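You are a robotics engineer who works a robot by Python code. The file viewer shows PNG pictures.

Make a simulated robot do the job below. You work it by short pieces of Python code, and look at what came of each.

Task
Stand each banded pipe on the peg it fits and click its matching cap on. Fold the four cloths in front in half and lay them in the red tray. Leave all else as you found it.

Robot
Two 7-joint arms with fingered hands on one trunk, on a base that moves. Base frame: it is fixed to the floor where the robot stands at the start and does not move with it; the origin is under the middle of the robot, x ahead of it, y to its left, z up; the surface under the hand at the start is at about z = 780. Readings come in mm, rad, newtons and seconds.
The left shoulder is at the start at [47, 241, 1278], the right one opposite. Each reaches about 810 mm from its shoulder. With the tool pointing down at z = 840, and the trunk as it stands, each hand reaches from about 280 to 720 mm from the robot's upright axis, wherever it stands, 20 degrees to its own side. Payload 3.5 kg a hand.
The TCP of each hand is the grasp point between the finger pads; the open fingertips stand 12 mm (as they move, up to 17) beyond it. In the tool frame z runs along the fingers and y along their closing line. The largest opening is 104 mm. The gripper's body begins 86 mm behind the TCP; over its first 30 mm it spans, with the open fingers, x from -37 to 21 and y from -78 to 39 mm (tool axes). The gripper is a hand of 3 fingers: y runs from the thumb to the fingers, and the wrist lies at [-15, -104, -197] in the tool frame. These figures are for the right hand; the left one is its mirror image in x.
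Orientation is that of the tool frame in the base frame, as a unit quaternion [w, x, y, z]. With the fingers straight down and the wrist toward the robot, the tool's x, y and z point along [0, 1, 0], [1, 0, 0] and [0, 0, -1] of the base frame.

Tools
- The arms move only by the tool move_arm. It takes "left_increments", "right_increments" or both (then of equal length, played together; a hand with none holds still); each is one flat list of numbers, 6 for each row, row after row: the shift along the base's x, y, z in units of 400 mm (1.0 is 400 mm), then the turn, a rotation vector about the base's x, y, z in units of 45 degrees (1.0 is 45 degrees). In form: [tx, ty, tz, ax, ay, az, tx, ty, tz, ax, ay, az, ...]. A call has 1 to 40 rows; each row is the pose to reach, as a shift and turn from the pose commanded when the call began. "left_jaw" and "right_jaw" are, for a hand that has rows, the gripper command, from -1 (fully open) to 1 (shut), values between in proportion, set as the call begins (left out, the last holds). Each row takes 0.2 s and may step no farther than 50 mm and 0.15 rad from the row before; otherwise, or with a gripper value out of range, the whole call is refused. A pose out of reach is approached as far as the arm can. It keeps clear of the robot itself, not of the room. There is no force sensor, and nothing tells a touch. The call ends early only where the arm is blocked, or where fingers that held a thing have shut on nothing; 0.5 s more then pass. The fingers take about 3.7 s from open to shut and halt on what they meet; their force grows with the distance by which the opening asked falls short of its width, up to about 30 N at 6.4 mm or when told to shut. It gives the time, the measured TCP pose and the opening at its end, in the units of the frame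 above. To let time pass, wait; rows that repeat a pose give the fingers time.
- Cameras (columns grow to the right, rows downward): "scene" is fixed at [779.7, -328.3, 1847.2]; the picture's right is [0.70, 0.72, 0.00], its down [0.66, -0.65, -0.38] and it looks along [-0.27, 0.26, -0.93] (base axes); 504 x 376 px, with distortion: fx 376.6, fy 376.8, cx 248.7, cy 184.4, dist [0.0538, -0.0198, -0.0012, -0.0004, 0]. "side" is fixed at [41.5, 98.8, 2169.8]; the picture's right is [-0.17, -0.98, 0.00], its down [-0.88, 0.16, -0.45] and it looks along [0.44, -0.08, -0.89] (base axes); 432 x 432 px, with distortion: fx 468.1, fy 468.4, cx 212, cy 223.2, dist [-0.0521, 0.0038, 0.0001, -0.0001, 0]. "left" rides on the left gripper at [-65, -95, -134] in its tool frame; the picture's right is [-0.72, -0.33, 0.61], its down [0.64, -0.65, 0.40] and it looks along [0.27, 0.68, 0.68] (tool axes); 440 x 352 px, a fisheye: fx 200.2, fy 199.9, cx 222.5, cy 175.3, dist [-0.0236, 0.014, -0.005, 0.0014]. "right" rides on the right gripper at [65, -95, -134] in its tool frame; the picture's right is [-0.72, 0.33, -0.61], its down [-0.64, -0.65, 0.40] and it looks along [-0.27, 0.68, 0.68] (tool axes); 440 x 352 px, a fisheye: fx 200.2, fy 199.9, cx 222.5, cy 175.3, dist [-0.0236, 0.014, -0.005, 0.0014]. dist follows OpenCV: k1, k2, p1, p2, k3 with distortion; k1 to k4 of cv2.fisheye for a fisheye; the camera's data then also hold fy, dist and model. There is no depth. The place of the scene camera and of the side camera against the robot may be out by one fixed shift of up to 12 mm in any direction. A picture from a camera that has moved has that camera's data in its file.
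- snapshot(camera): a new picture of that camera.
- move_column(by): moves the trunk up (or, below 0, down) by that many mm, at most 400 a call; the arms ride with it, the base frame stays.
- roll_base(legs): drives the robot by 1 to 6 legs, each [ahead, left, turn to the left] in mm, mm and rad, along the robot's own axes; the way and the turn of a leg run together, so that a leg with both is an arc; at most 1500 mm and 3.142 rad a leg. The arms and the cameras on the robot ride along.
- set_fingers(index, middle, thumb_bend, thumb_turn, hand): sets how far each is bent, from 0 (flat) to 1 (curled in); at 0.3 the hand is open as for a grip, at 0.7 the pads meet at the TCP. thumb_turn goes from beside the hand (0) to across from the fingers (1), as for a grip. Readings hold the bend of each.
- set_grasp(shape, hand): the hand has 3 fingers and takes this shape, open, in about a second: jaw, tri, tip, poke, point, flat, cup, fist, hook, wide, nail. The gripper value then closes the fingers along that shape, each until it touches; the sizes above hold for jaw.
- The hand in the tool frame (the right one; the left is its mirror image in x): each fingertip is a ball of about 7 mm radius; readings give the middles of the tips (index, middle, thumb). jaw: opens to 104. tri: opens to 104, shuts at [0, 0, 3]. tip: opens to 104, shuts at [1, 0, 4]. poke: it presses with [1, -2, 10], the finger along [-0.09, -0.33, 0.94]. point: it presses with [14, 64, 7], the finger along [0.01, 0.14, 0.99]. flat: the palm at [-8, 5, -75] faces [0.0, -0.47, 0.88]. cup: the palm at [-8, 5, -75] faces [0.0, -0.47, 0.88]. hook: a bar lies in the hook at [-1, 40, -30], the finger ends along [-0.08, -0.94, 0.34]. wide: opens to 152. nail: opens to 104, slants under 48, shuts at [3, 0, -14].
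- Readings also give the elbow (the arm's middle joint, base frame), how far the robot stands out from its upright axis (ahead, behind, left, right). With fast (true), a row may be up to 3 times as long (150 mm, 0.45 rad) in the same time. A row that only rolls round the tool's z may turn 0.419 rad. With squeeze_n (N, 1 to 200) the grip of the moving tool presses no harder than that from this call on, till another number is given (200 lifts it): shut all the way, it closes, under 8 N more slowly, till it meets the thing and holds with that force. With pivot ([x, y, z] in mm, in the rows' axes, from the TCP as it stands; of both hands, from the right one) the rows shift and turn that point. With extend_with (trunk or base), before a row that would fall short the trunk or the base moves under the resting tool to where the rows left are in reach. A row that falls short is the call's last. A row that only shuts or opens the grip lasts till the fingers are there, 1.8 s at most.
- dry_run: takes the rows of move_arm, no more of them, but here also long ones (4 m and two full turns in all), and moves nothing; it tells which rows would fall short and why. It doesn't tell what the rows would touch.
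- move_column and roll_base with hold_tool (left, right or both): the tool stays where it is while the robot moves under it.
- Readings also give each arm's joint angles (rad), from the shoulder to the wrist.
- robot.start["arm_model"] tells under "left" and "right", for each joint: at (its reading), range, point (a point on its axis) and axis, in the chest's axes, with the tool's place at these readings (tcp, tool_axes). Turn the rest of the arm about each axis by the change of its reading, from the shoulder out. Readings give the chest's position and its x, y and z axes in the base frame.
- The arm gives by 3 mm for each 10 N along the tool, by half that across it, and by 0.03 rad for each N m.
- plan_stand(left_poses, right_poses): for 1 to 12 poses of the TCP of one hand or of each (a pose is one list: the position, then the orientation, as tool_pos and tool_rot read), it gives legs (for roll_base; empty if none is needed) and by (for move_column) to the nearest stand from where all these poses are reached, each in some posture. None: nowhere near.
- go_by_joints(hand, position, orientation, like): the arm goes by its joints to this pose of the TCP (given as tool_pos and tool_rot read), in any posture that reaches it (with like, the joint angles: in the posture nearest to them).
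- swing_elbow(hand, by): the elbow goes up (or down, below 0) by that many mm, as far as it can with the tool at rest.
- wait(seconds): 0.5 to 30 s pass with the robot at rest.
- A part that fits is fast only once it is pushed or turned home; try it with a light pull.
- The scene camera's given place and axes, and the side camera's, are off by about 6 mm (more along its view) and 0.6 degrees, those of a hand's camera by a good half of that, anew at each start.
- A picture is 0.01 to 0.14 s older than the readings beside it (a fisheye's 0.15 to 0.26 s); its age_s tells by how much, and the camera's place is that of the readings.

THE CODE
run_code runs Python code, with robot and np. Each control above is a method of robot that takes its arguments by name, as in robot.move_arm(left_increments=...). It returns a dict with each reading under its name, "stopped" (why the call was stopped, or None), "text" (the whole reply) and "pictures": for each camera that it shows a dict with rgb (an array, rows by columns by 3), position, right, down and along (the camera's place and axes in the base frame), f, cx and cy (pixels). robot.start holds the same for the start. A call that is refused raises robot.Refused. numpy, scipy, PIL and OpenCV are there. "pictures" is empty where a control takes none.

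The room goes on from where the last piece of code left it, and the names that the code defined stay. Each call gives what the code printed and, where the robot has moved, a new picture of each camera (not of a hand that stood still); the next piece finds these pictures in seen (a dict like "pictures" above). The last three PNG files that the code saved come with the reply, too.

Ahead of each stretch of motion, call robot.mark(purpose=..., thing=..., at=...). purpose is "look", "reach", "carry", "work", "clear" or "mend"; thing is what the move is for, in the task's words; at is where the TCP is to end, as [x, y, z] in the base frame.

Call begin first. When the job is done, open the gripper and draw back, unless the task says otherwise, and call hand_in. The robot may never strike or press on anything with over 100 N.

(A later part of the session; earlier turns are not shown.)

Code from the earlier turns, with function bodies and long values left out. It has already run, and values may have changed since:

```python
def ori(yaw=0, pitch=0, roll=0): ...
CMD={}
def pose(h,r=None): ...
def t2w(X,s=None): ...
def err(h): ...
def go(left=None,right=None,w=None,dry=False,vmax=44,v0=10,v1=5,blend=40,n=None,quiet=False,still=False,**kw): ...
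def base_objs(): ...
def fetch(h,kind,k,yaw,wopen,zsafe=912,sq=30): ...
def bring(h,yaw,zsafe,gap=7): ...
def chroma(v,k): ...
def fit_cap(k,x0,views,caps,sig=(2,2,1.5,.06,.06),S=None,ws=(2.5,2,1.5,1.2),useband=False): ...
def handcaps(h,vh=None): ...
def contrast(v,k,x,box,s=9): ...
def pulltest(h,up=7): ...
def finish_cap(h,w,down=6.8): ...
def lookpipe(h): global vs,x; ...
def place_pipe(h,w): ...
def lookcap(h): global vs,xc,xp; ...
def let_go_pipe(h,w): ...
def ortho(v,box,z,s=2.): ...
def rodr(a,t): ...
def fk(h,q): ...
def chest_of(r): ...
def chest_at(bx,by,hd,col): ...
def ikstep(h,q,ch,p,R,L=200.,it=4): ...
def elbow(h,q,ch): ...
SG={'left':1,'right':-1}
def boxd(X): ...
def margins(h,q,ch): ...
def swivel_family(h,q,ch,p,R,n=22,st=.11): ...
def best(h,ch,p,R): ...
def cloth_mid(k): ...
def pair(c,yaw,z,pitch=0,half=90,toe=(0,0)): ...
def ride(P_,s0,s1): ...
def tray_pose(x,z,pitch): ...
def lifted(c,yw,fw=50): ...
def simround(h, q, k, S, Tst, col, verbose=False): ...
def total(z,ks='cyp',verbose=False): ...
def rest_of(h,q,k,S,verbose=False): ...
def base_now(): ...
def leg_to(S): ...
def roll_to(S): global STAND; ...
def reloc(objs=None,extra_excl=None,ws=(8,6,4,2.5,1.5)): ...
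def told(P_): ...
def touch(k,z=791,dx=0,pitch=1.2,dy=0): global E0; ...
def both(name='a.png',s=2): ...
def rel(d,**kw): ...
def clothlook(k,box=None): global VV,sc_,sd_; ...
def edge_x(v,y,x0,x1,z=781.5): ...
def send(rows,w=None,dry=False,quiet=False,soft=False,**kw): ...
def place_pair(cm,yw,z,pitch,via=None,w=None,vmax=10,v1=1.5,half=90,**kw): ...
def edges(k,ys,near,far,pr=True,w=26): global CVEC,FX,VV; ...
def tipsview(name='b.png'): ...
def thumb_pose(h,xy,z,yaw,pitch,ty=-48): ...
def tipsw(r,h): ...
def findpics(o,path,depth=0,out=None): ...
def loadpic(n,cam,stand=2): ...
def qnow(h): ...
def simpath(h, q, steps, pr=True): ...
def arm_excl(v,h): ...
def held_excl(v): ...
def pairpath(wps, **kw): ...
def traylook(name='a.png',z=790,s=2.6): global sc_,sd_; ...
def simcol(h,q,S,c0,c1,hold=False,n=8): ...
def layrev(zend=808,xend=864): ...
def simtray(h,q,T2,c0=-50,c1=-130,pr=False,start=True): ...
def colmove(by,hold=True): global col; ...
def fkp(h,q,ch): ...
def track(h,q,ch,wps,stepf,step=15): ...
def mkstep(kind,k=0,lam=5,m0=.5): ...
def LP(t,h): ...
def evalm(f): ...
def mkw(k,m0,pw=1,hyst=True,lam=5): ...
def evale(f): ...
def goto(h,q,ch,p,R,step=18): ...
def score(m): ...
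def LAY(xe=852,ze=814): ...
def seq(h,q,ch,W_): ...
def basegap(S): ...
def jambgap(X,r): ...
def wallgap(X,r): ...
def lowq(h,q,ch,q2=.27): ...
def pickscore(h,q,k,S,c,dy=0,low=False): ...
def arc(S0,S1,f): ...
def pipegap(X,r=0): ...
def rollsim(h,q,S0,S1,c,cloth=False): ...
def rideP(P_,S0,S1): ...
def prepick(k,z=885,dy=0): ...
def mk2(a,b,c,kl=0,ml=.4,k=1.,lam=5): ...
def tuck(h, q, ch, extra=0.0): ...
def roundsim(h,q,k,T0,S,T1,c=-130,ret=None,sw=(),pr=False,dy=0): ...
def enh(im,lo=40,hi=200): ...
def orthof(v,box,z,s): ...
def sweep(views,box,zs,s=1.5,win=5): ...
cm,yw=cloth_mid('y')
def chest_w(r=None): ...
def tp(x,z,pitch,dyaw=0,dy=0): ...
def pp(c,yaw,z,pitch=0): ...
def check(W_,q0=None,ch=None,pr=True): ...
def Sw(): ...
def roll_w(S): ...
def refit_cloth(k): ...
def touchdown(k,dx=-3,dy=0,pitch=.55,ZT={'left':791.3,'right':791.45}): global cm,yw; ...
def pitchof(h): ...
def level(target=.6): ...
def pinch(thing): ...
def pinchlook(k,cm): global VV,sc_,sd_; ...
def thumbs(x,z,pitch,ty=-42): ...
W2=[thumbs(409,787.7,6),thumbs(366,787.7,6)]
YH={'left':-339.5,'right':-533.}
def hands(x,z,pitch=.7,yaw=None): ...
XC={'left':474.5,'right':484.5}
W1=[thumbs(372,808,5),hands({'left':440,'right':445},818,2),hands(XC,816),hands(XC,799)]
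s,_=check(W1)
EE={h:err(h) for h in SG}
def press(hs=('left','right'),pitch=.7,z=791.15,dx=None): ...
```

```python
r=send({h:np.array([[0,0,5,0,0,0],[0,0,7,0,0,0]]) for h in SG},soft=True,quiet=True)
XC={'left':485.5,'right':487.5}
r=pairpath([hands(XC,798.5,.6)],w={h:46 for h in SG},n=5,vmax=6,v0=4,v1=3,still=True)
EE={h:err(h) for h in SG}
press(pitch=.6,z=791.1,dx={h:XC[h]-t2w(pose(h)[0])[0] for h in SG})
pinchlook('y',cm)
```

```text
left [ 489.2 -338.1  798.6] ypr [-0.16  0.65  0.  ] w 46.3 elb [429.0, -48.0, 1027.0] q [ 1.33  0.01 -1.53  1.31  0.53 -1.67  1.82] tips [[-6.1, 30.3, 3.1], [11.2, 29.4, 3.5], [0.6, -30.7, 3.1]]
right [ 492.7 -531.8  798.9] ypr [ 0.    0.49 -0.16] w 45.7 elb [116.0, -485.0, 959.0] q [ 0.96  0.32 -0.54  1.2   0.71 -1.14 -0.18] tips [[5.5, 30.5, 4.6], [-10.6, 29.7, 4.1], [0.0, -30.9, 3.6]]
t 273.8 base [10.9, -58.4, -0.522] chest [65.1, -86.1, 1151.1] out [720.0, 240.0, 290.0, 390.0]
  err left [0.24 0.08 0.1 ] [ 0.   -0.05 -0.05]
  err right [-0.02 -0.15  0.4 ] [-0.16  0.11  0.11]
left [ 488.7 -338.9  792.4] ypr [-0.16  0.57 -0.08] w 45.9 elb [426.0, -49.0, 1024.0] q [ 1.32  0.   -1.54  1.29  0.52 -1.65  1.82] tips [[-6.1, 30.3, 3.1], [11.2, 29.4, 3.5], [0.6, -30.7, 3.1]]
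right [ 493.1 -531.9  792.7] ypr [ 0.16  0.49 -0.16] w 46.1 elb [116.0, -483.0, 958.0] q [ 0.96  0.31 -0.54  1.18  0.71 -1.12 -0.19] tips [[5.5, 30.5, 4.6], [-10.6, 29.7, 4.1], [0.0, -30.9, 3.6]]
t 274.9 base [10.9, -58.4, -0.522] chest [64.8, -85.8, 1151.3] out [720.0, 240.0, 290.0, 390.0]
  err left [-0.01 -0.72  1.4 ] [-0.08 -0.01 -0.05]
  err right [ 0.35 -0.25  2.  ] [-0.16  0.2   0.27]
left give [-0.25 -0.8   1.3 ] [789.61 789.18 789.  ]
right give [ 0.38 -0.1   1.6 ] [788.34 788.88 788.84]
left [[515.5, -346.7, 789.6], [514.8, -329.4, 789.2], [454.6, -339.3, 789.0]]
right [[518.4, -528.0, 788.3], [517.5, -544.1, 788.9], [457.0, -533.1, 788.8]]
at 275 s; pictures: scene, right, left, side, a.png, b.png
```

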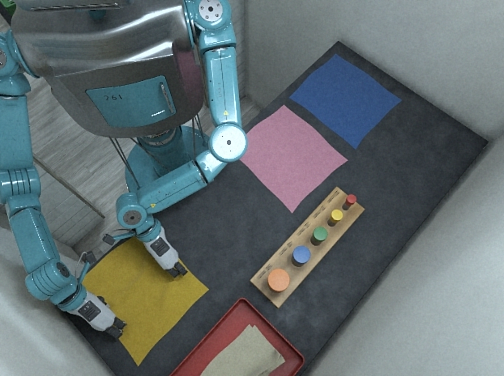

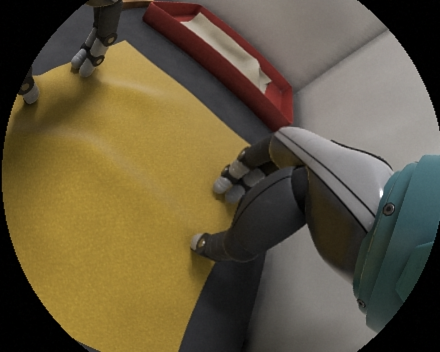

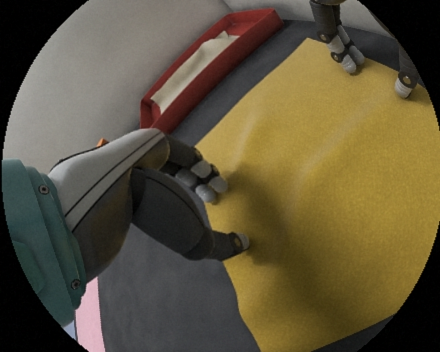

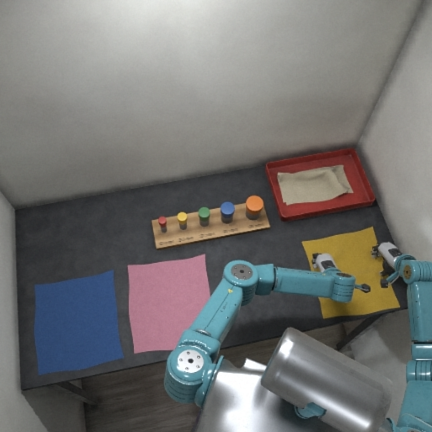

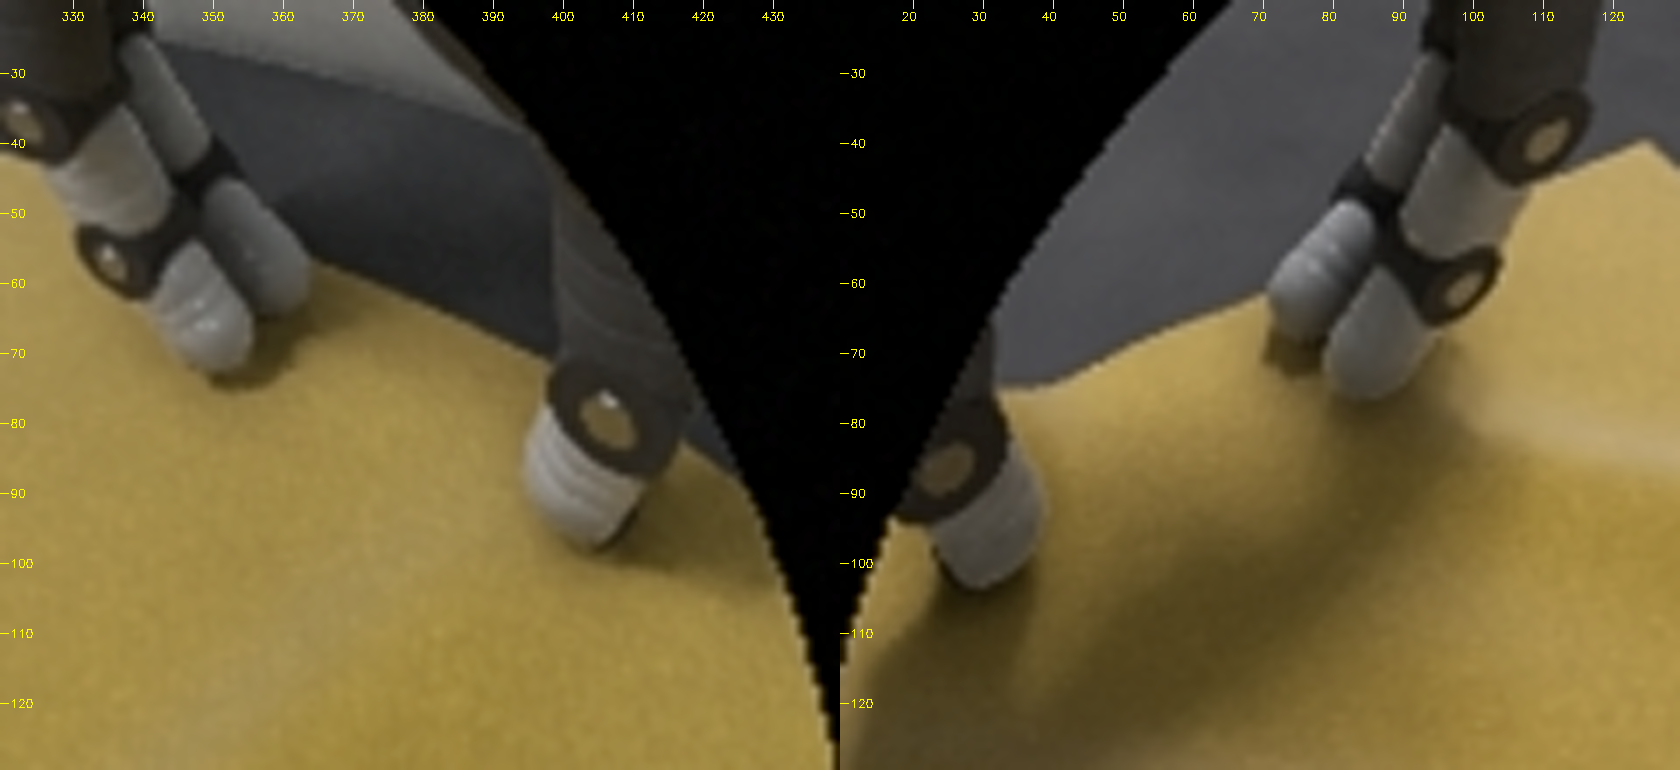

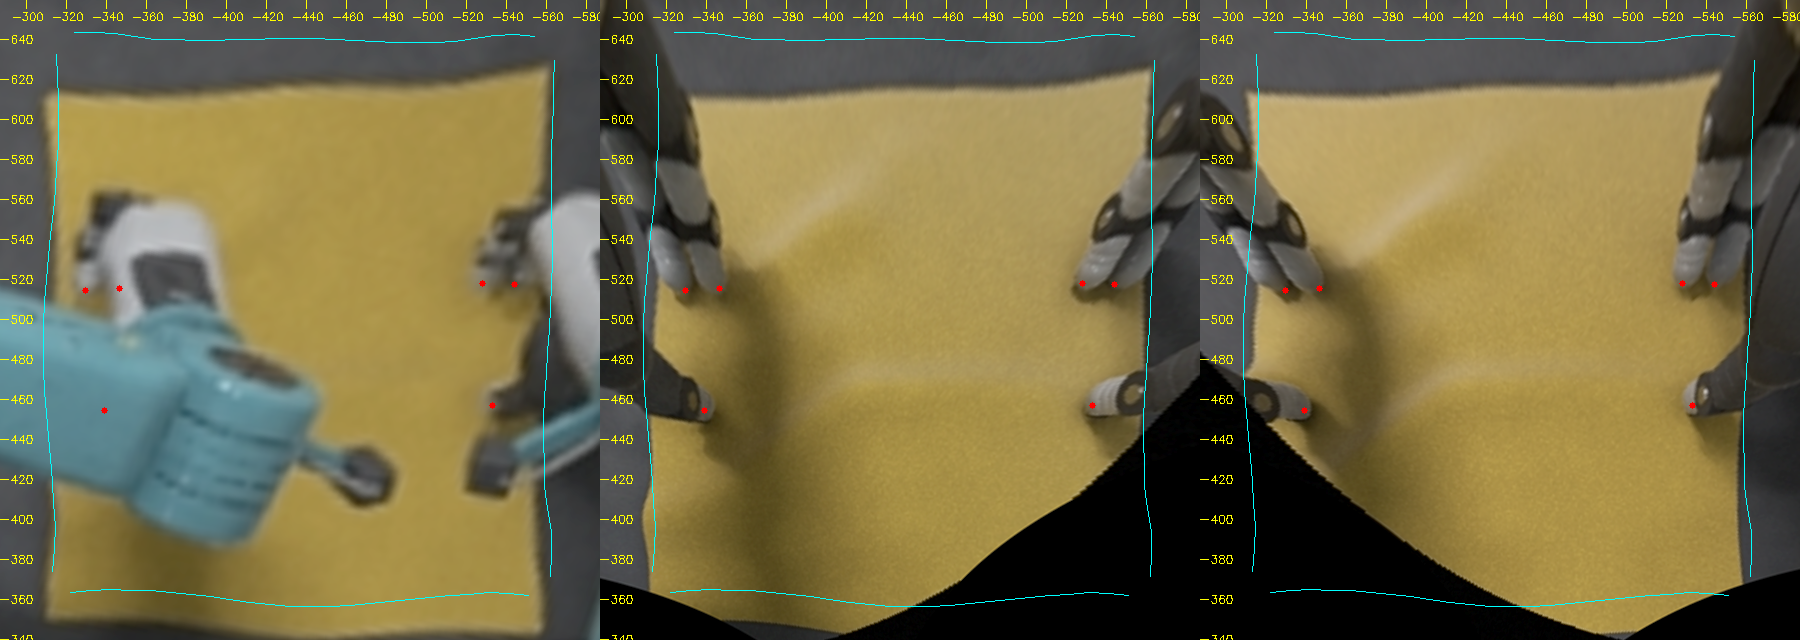

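```python
r=pinch('yellow cloth')
pinchlook('y',cm)
```

```text
left [ 488.9 -338.5  792.7] ypr [-0.16  0.73 -0.24] w 3.4 elb [427.0, -49.0, 1024.0] q [ 1.32  0.   -1.54  1.3   0.52 -1.65  1.83] tips [[-5.6, -1.0, 3.6], [10.9, -1.0, 2.8], [0.7, -17.1, 2.6]]
right [ 492.6 -531.8  791.8] ypr [ 0.16  0.49 -0.16] w 0.0 elb [116.0, -483.0, 957.0] q [ 0.96  0.31 -0.54  1.18  0.71 -1.12 -0.19] tips [[5.3, -3.1, 2.0], [-10.4, -2.0, 3.7], [-0.2, -12.6, 2.4]]
t 278.0 base [11.0, -58.4, -0.522] chest [64.7, -85.8, 1151.2] out [700.0, 240.0, 290.0, 390.0]
  err left [ 0.19 -0.32  1.7 ] [-0.24 -0.17 -0.05]
  err right [-0.15 -0.15  1.1 ] [-0.16  0.2   0.27]
left [[484.4, -345.4, 789.1], [484.6, -328.9, 789.8], [468.4, -338.9, 789.9]]
right [[484.3, -527.8, 789.8], [485.3, -543.5, 788.1], [474.8, -533.3, 789.3]]
at 279 s; pictures: scene, right, left, side, a.png, b.png
```

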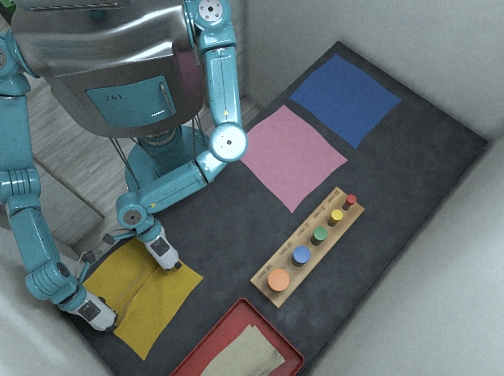

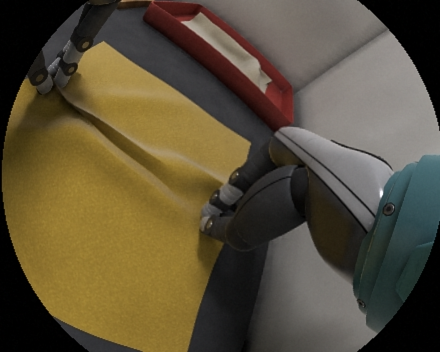

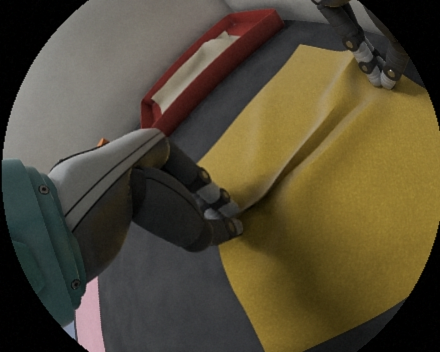

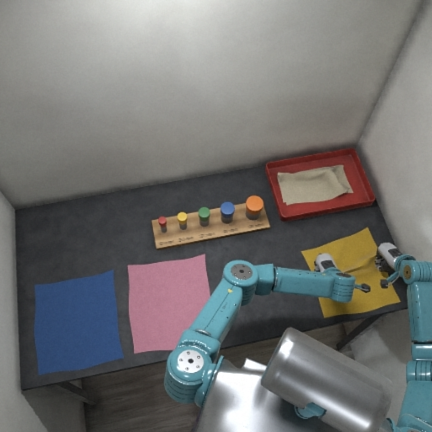

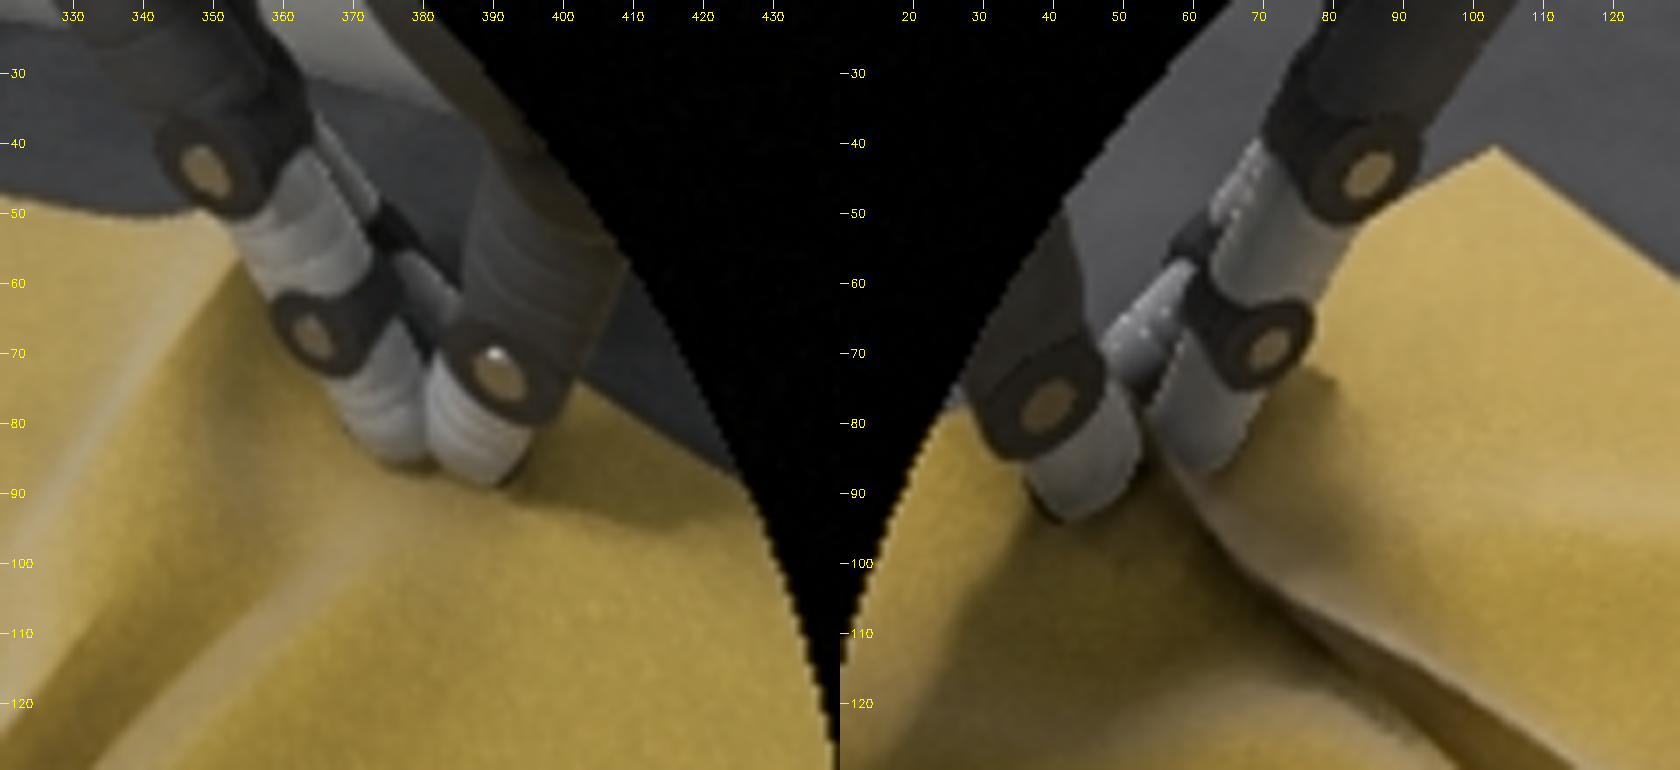

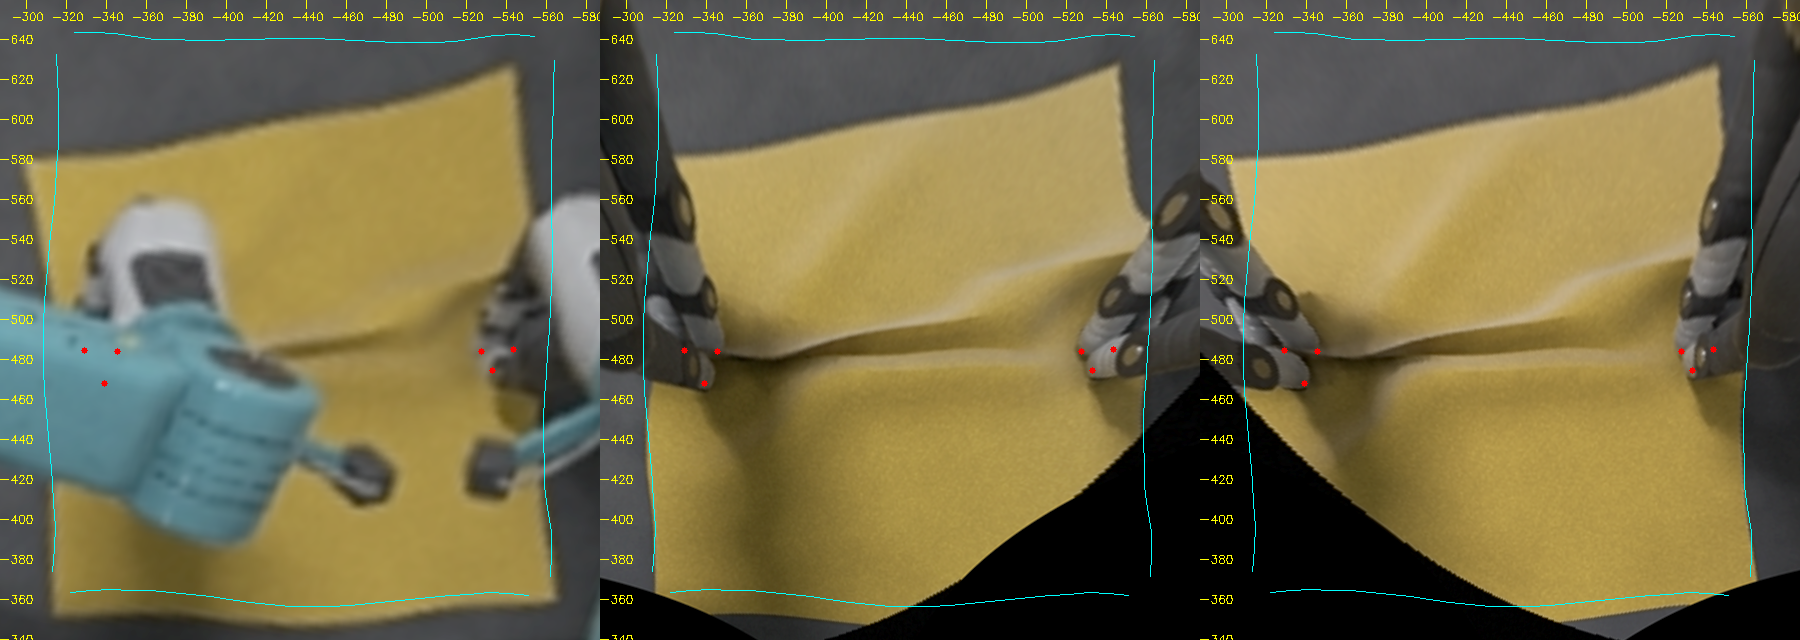

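```python
robot.mark(purpose='mend',thing='yellow cloth',at=[499.,-532.,792.])
r=send({'right':np.array([[0,0,6,0,0,0],[0,0,14,0,0,0]])},soft=True,quiet=True)
XC['right']=494.
P_=told(hands(XC,809,-.7)['right'])
r=go(right=[P_],w={'right':47},n=8,vmax=6,v0=4,v1=3,still=True)
EE['right']=err('right')
rows={'right':np.array([[0,0,-5,0,0,0],[0,0,-10,0,0,0]])};send(rows,quiet=True)
press(('right',),pitch=-.7,z=791.7,dx={'right':XC['right']-t2w(pose('right')[0])[0]})
pinchlook('y',cm)
```

```text
right [ 499.5 -531.9  809.5] ypr [ 0.   -0.49  0.16] w 45.9 elb [127.0, -484.0, 968.0] q [ 1.01  0.3  -0.54  1.15  0.71 -1.17 -0.18] tips [[5.4, 30.8, 3.1], [-11.0, 31.6, 3.8], [-0.7, -31.4, 2.4]]
t 281.4 base [10.9, -58.4, -0.522] chest [64.9, -85.9, 1151.2] out [730.0, 240.0, 290.0, 390.0]
  err right [ 0.28 -0.31  0.5 ] [ 0.16 -0.21  0.11]
right [ 499.9 -531.6  792.8] ypr [-0.   -0.65 -0.32] w 45.9 elb [128.0, -480.0, 964.0] q [ 0.99  0.28 -0.55  1.12  0.7  -1.13 -0.2 ] tips [[6.5, 30.2, 3.7], [-11.0, 31.6, 3.8], [-0.7, -31.4, 2.4]]
t 283.2 base [10.9, -58.4, -0.522] chest [64.7, -85.7, 1151.2] out [730.0, 240.0, 290.0, 380.0]
  err right [ 0.45 -0.01  1.6 ] [-0.32 -0.16  0.11]
right give [0.18 0.3  1.1 ] [788.72 788.7  790.76]
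left [[484.2, -345.1, 791.3], [484.1, -329.7, 790.7], [469.0, -339.2, 790.6]]
right [[524.9, -526.8, 788.7], [526.1, -544.3, 788.7], [463.2, -533.4, 790.8]]
at 283 s; pictures: scene, right, side, a.png, b.png
```

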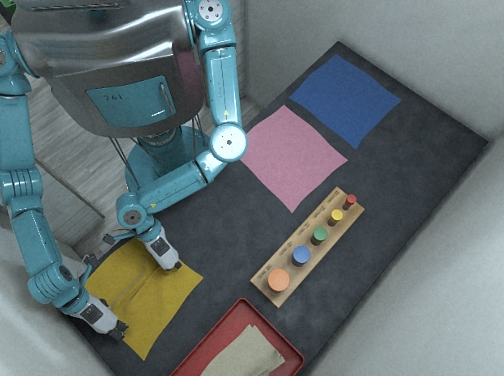

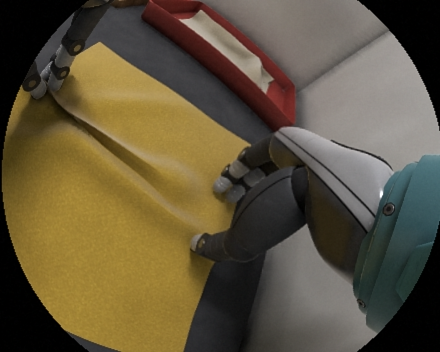

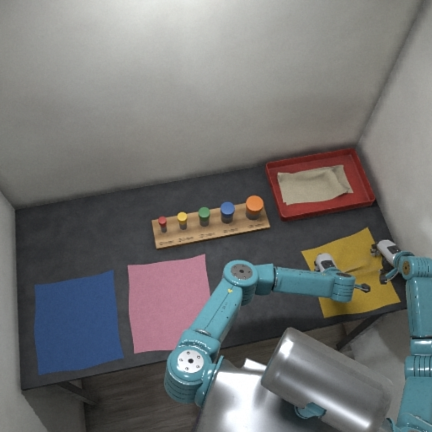

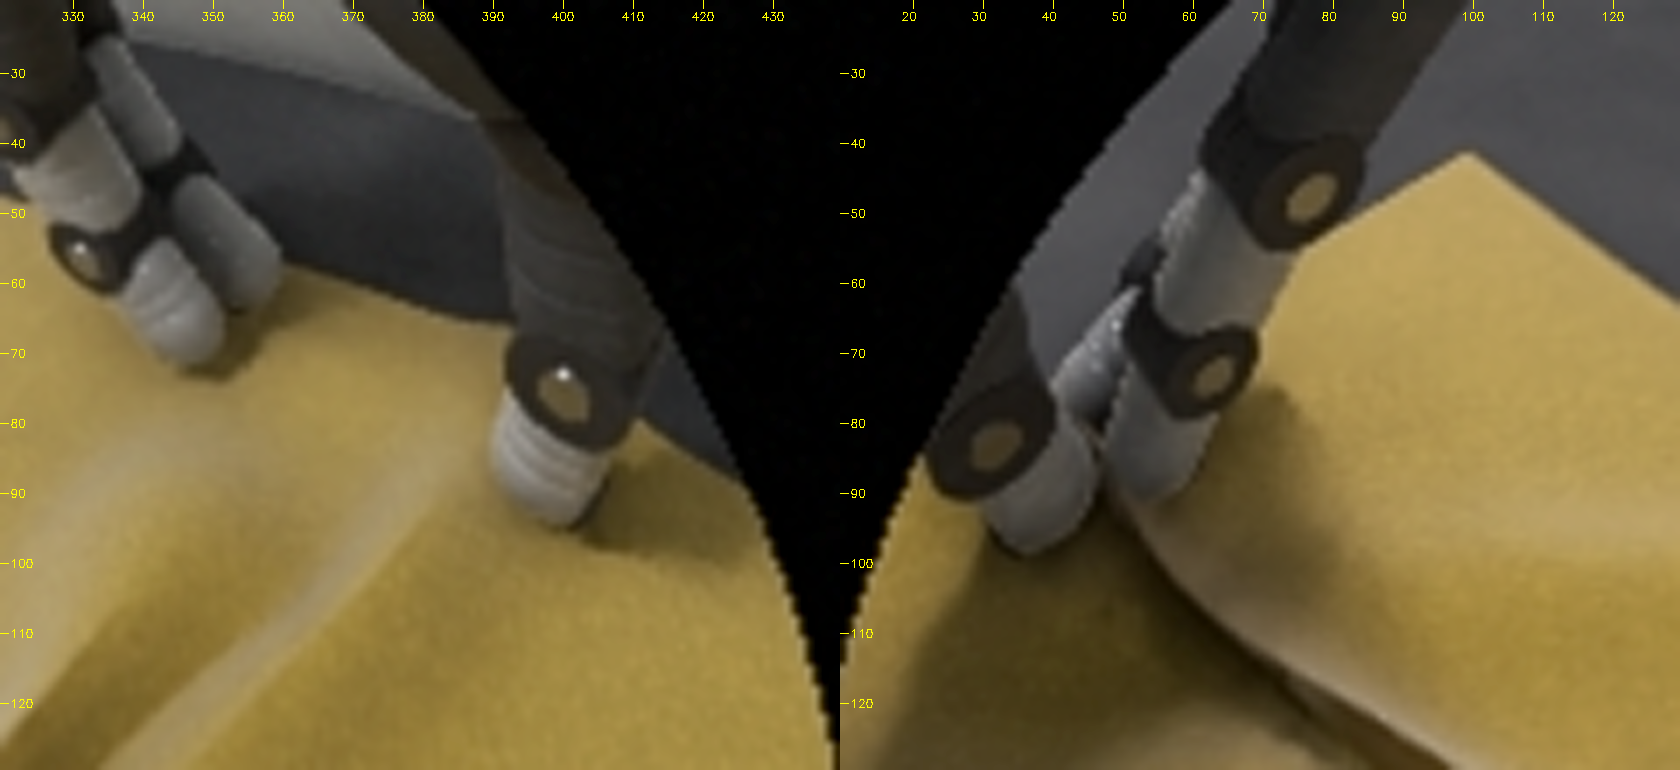

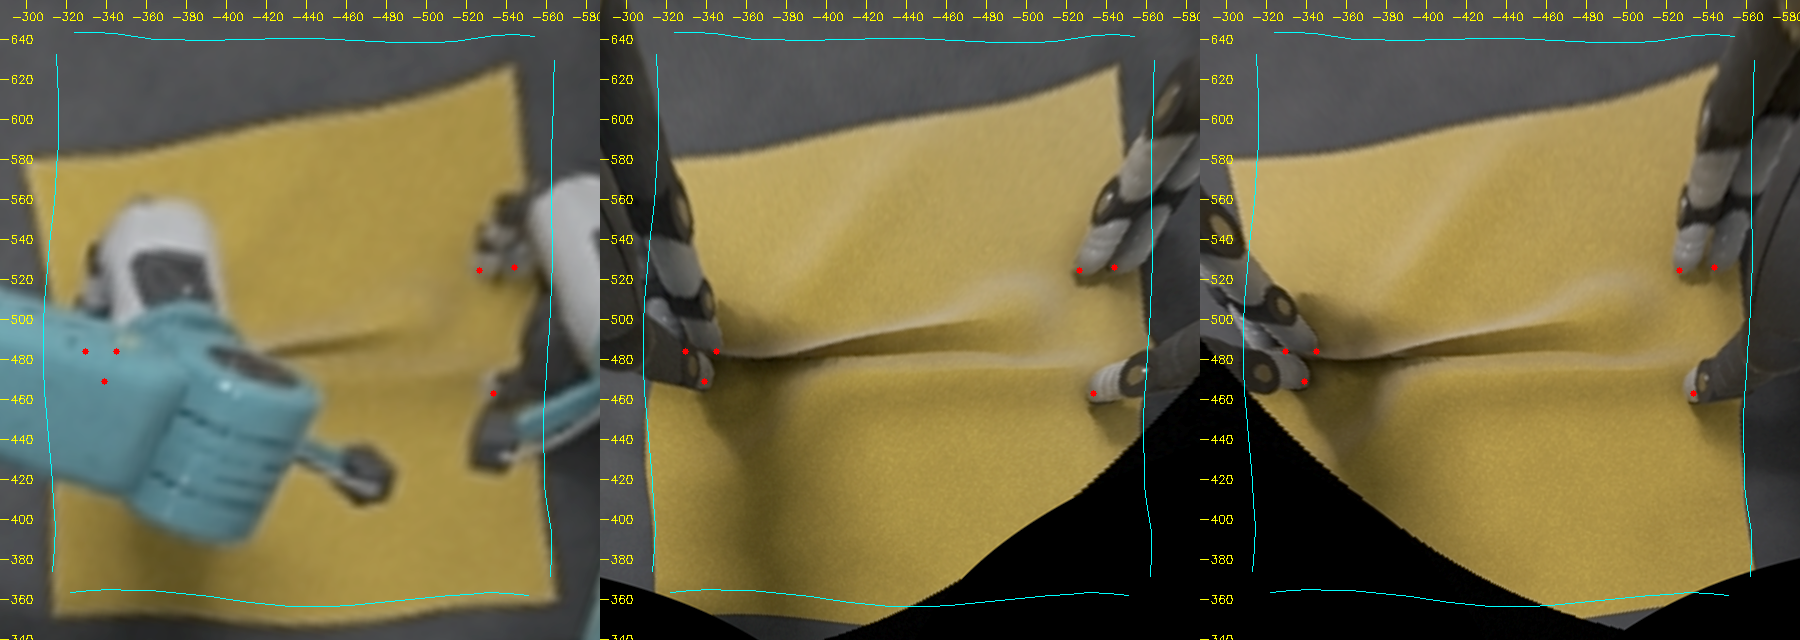

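```python
robot.mark(purpose='work',thing='yellow cloth',at=[float(x) for x in CMD['right'][0]-[20,0,0]])
rows={'right':np.array([[-20*min(1,(i+1)/9),0,0,0,0,0] for i in range(13)])}
r=send(rows,{'right':0},soft=True,squeeze_n=6)
pinchlook('y',cm)
```

```text
right [ 478.8 -531.5  792.4] ypr [ 0.16 -0.97 -0.16] w 0.0 elb [107.0, -487.0, 954.0] q [ 0.93  0.34 -0.54  1.24  0.7  -1.17 -0.17] tips [[5.9, 5.7, 2.9], [-10.7, -0.8, 3.6], [0.0, -1.7, 3.3]]
t 286.2 base [10.9, -58.4, -0.522] chest [64.6, -85.7, 1151.2] out [690.0, 240.0, 290.0, 400.0]
  err right [-0.65  0.09  1.2 ] [-0.16  0.17  0.27]
left [[484.2, -345.1, 791.3], [484.1, -329.7, 790.7], [469.0, -339.2, 790.6]]
right [[479.3, -526.9, 789.4], [472.7, -543.4, 788.8], [471.8, -532.7, 789.1]]
at 286 s; pictures: scene, right, side, a.png, b.png
```

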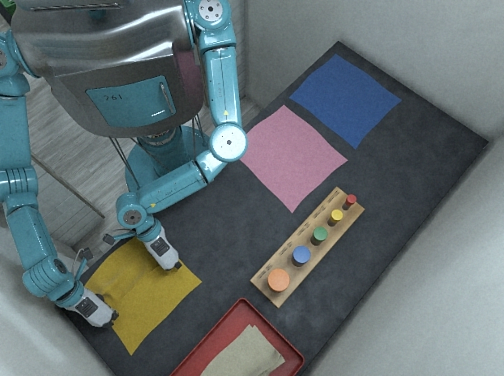

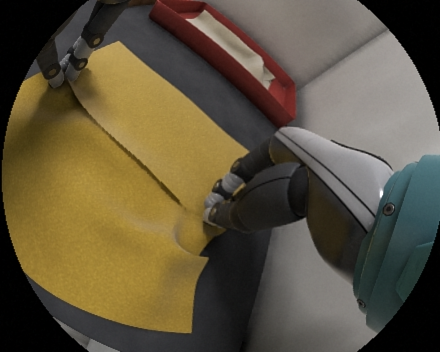

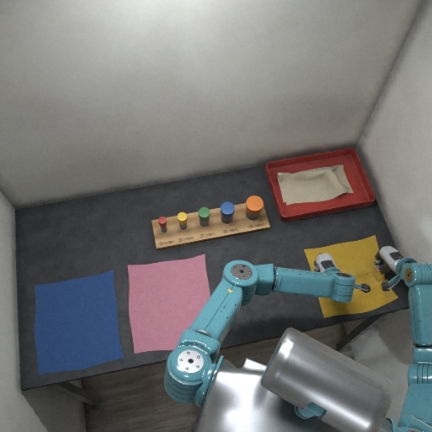

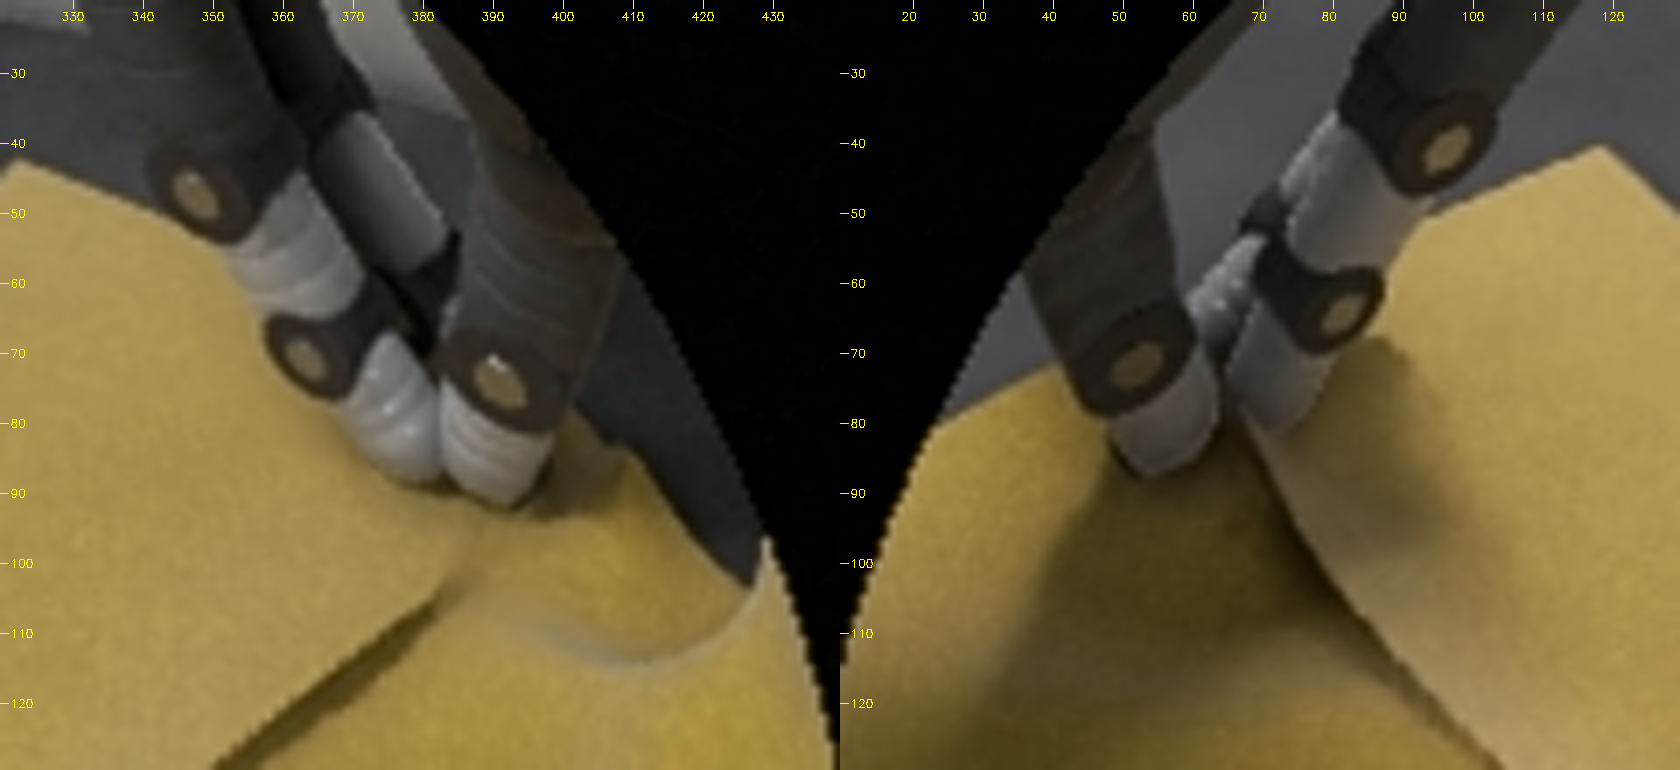

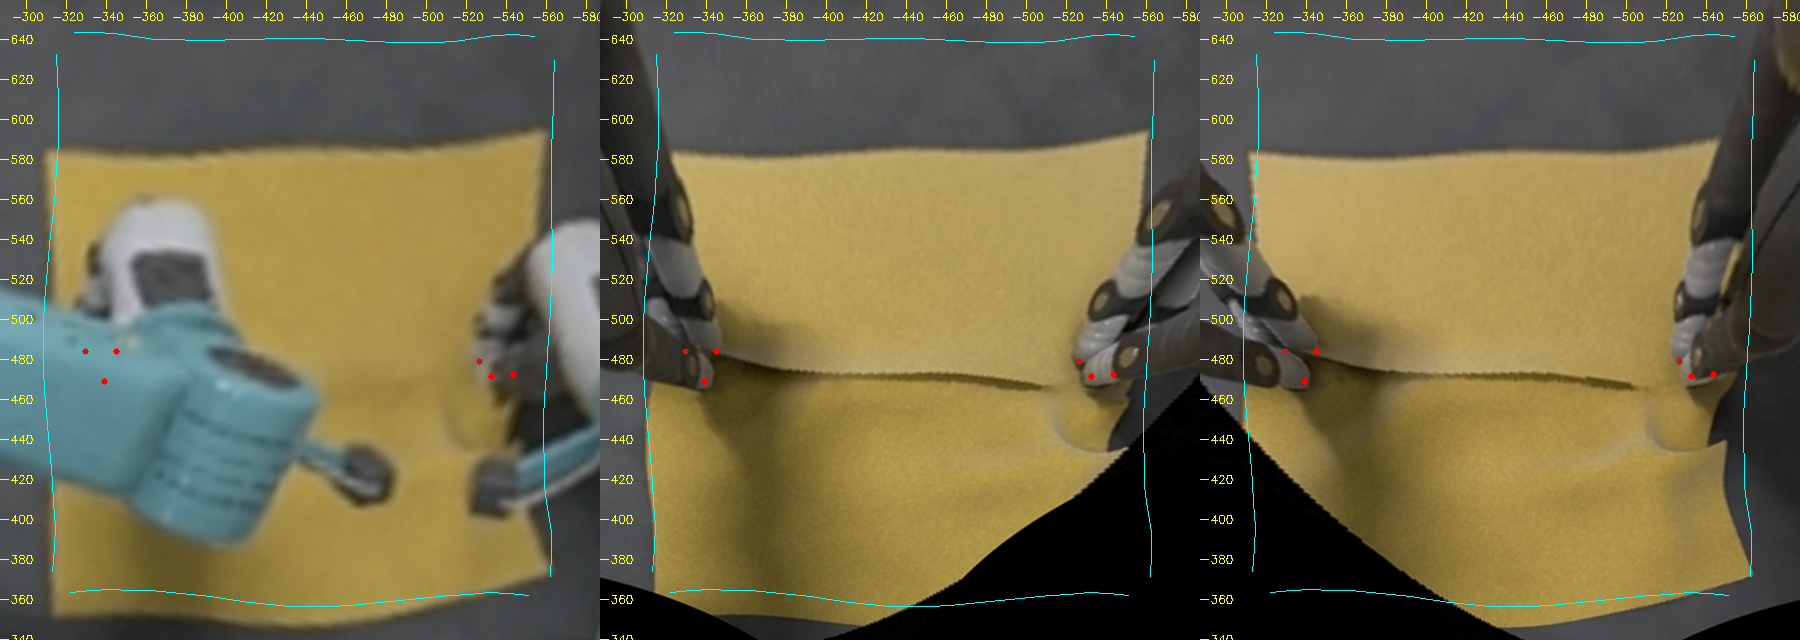

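```python
robot.mark(purpose='mend',thing='yellow cloth',at=[473.,-532.,792.])
r=send({h:np.array([[0,0,3.5,0,0,0],[0,0,4.5,0,0,0]]) for h in SG},soft=True,quiet=True)
XC={'left':466.5,'right':468.}
r=pairpath([hands(XC,804,.35)],w={'left':27,'right':40},n=7,vmax=6,v0=4,v1=3,still=True)
EE={h:err(h) for h in SG}
pinchlook('y',cm)
```

```text
left [ 470.5 -338.4  803.4] ypr [-0.16  0.65  0.  ] w 26.1 elb [427.0, -52.0, 1028.0] q [ 1.34 -0.   -1.55  1.36  0.54 -1.71  1.87] tips [[-6.1, 18.9, 4.1], [11.3, 21.2, 3.4], [0.3, -21.4, 2.8]]
right [ 473.6 -531.9  804.1] ypr [-0.    0.24  0.08] w 39.1 elb [99.0, -490.9, 952.0] q [ 0.92  0.36 -0.52  1.31  0.72 -1.19 -0.15] tips [[5.7, 26.3, 4.1], [-11.3, 26.8, 3.9], [0.7, -27.4, 3.4]]
t 289.2 base [10.9, -58.4, -0.522] chest [65.2, -86.1, 1150.9] out [700.0, 240.0, 290.0, 410.0]
  err left [ 0.54 -0.05 -0.6 ] [ 0.   -0.3  -0.05]
  err right [ 0.38 -0.07  0.1 ] [0.08 0.11 0.11]
left [[485.9, -345.9, 799.5], [488.4, -328.5, 800.2], [445.7, -339.0, 800.4]]
right [[494.7, -527.6, 800.1], [495.1, -544.6, 800.3], [441.0, -532.1, 800.6]]
at 289 s; pictures: scene, right, left, side, a.png, b.png
```

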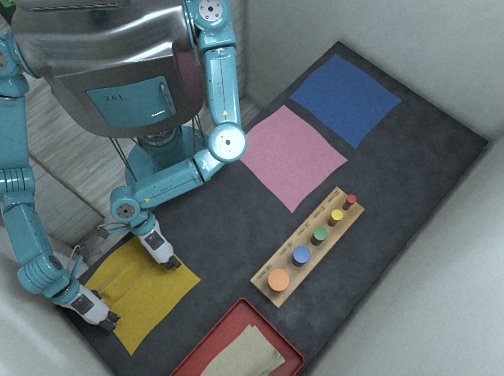

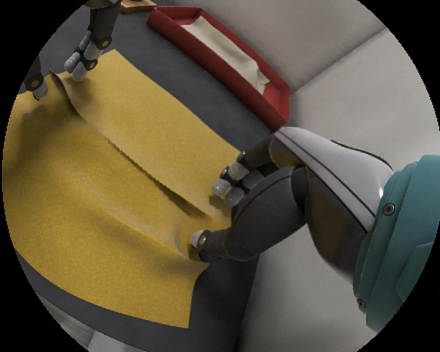

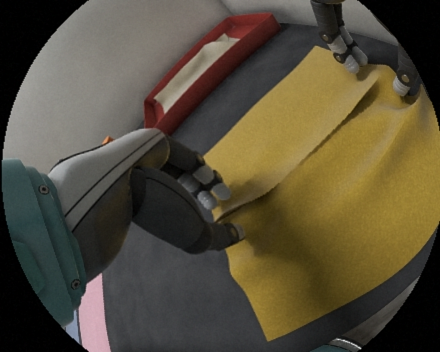

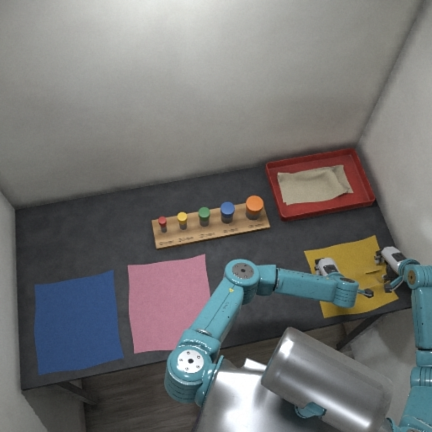

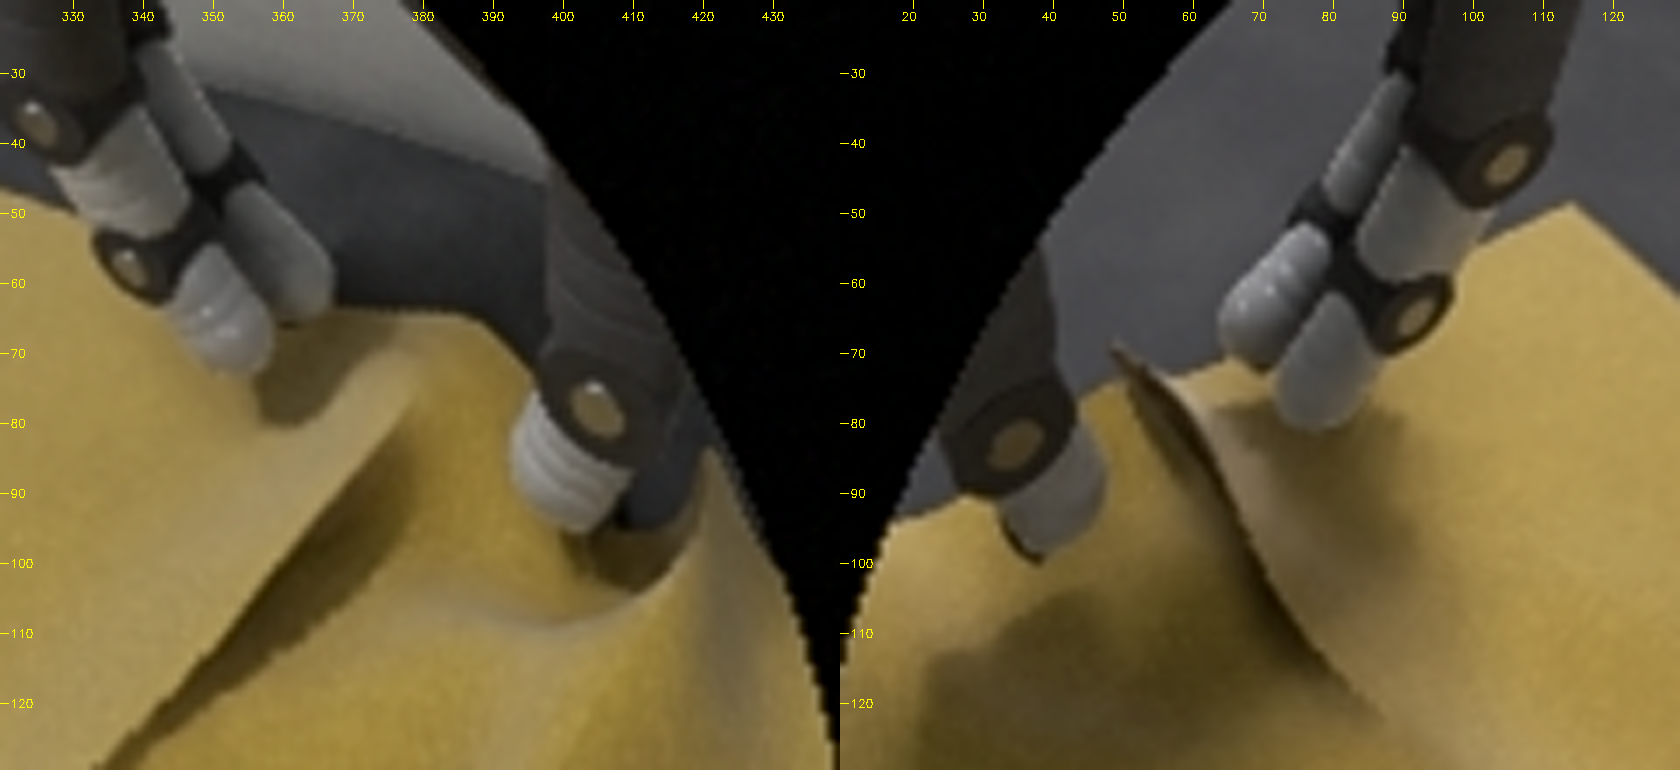

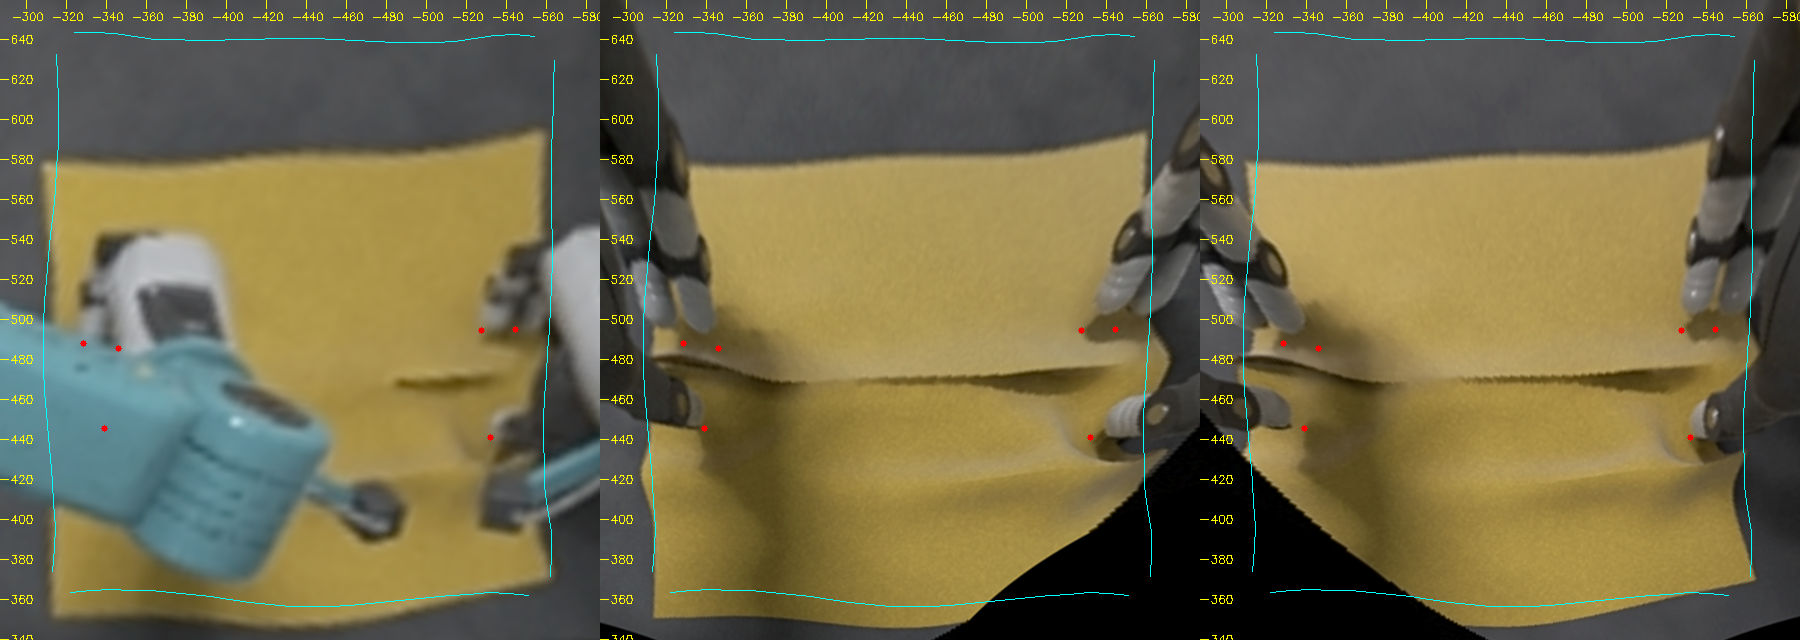

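```python
YH['right']=-525.
def press(hs=('left','right'),pitch=.4,z=791.3,d=None,fs=((.4,.6),(.72,1),(.9,1),(1,1),(1,1))):
    rows={}
    for h in hs:
        dz=z-(CMD[h][0][2]+EE[h][2]);dp=np.radians(pitchof(h)-(pitch[h] if isinstance(pitch,dict) else pitch))*.8;e=(d or {}).get(h,(0,0))
        rows[h]=np.array([[e[0]*g,e[1]*g,dz*f,0,dp*g,0] for f,g in fs])
    r=send(rows)
    for h in hs: print(h,'give',err(h)-EE[h],tipsw(r,h)[3][:,2])
PT={'left':.45,'right':.3}
press(pitch=PT,d={'left':(-2,0),'right':(-1,7.5)},fs=((.25,.6),(.55,1),(.8,1),(.93,1),(1,1),(1,1)))
r=send({h:np.zeros((10,6)) for h in SG},{'left':78,'right':80},soft=True)
pinchlook('y',cm)
```

```text
left [ 467.9 -338.2  792.5] ypr [-0.16  0.32  0.16] w 26.3 elb [423.0, -53.0, 1023.0] q [ 1.32 -0.01 -1.56  1.34  0.53 -1.7   1.87] tips [[-6.1, 18.9, 4.1], [11.3, 21.2, 3.4], [0.3, -21.4, 2.8]]
right [ 472.2 -524.2  792.7] ypr [ 0.    0.49 -0.16] w 40.1 elb [95.0, -487.0, 945.0] q [ 0.88  0.36 -0.53  1.32  0.7  -1.16 -0.14] tips [[5.7, 26.3, 4.1], [-11.3, 26.8, 3.9], [-0.2, -28.7, 2.7]]
t 290.5 base [10.9, -58.4, -0.522] chest [64.8, -85.8, 1151.0] out [700.0, 240.0, 290.0, 400.0]
  err left [-0.06  0.15  0.6 ] [ 0.16 -0.13 -0.05]
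  err right [-0.02  0.13  1.5 ] [-0.16 -0.09  0.11]
left give [-0.6  0.2  1.2] [788.49 789.25 789.58]
right give [-0.4  0.2  1.4] [788.81 789.06 789.76]
left [ 468.4 -338.   792.2] ypr [-0.16  0.32  0.  ] w 69.3 elb [424.0, -51.0, 1022.0] q [ 1.32 -0.01 -1.56  1.34  0.53 -1.69  1.87] tips [[-6.7, 38.7, 4.3], [11.2, 47.3, 4.1], [-0.4, -41.2, 2.8]]
right [ 472.3 -524.3  792.1] ypr [ 0.    0.49 -0.32] w 74.3 elb [95.0, -487.0, 945.0] q [ 0.88  0.36 -0.53  1.32  0.69 -1.16 -0.14] tips [[6.6, 43.3, 3.4], [-11.1, 42.1, 3.8], [0.2, -48.0, 2.8]]
t 293.3 base [11.0, -58.4, -0.522] chest [65.0, -85.9, 1151.0] out [710.0, 240.0, 290.0, 400.0]
  err left [0.44 0.35 0.3 ] [ 0.   -0.13 -0.05]
  err right [0.08 0.03 0.9 ] [-0.32 -0.09  0.11]
left [[503.6, -346.3, 788.1], [512.4, -328.5, 788.4], [423.8, -339.0, 789.2]]
right [[510.5, -519.3, 789.0], [509.2, -537.0, 788.7], [419.2, -524.8, 788.9]]
at 293 s; pictures: scene, right, left, side, a.png, b.png
```

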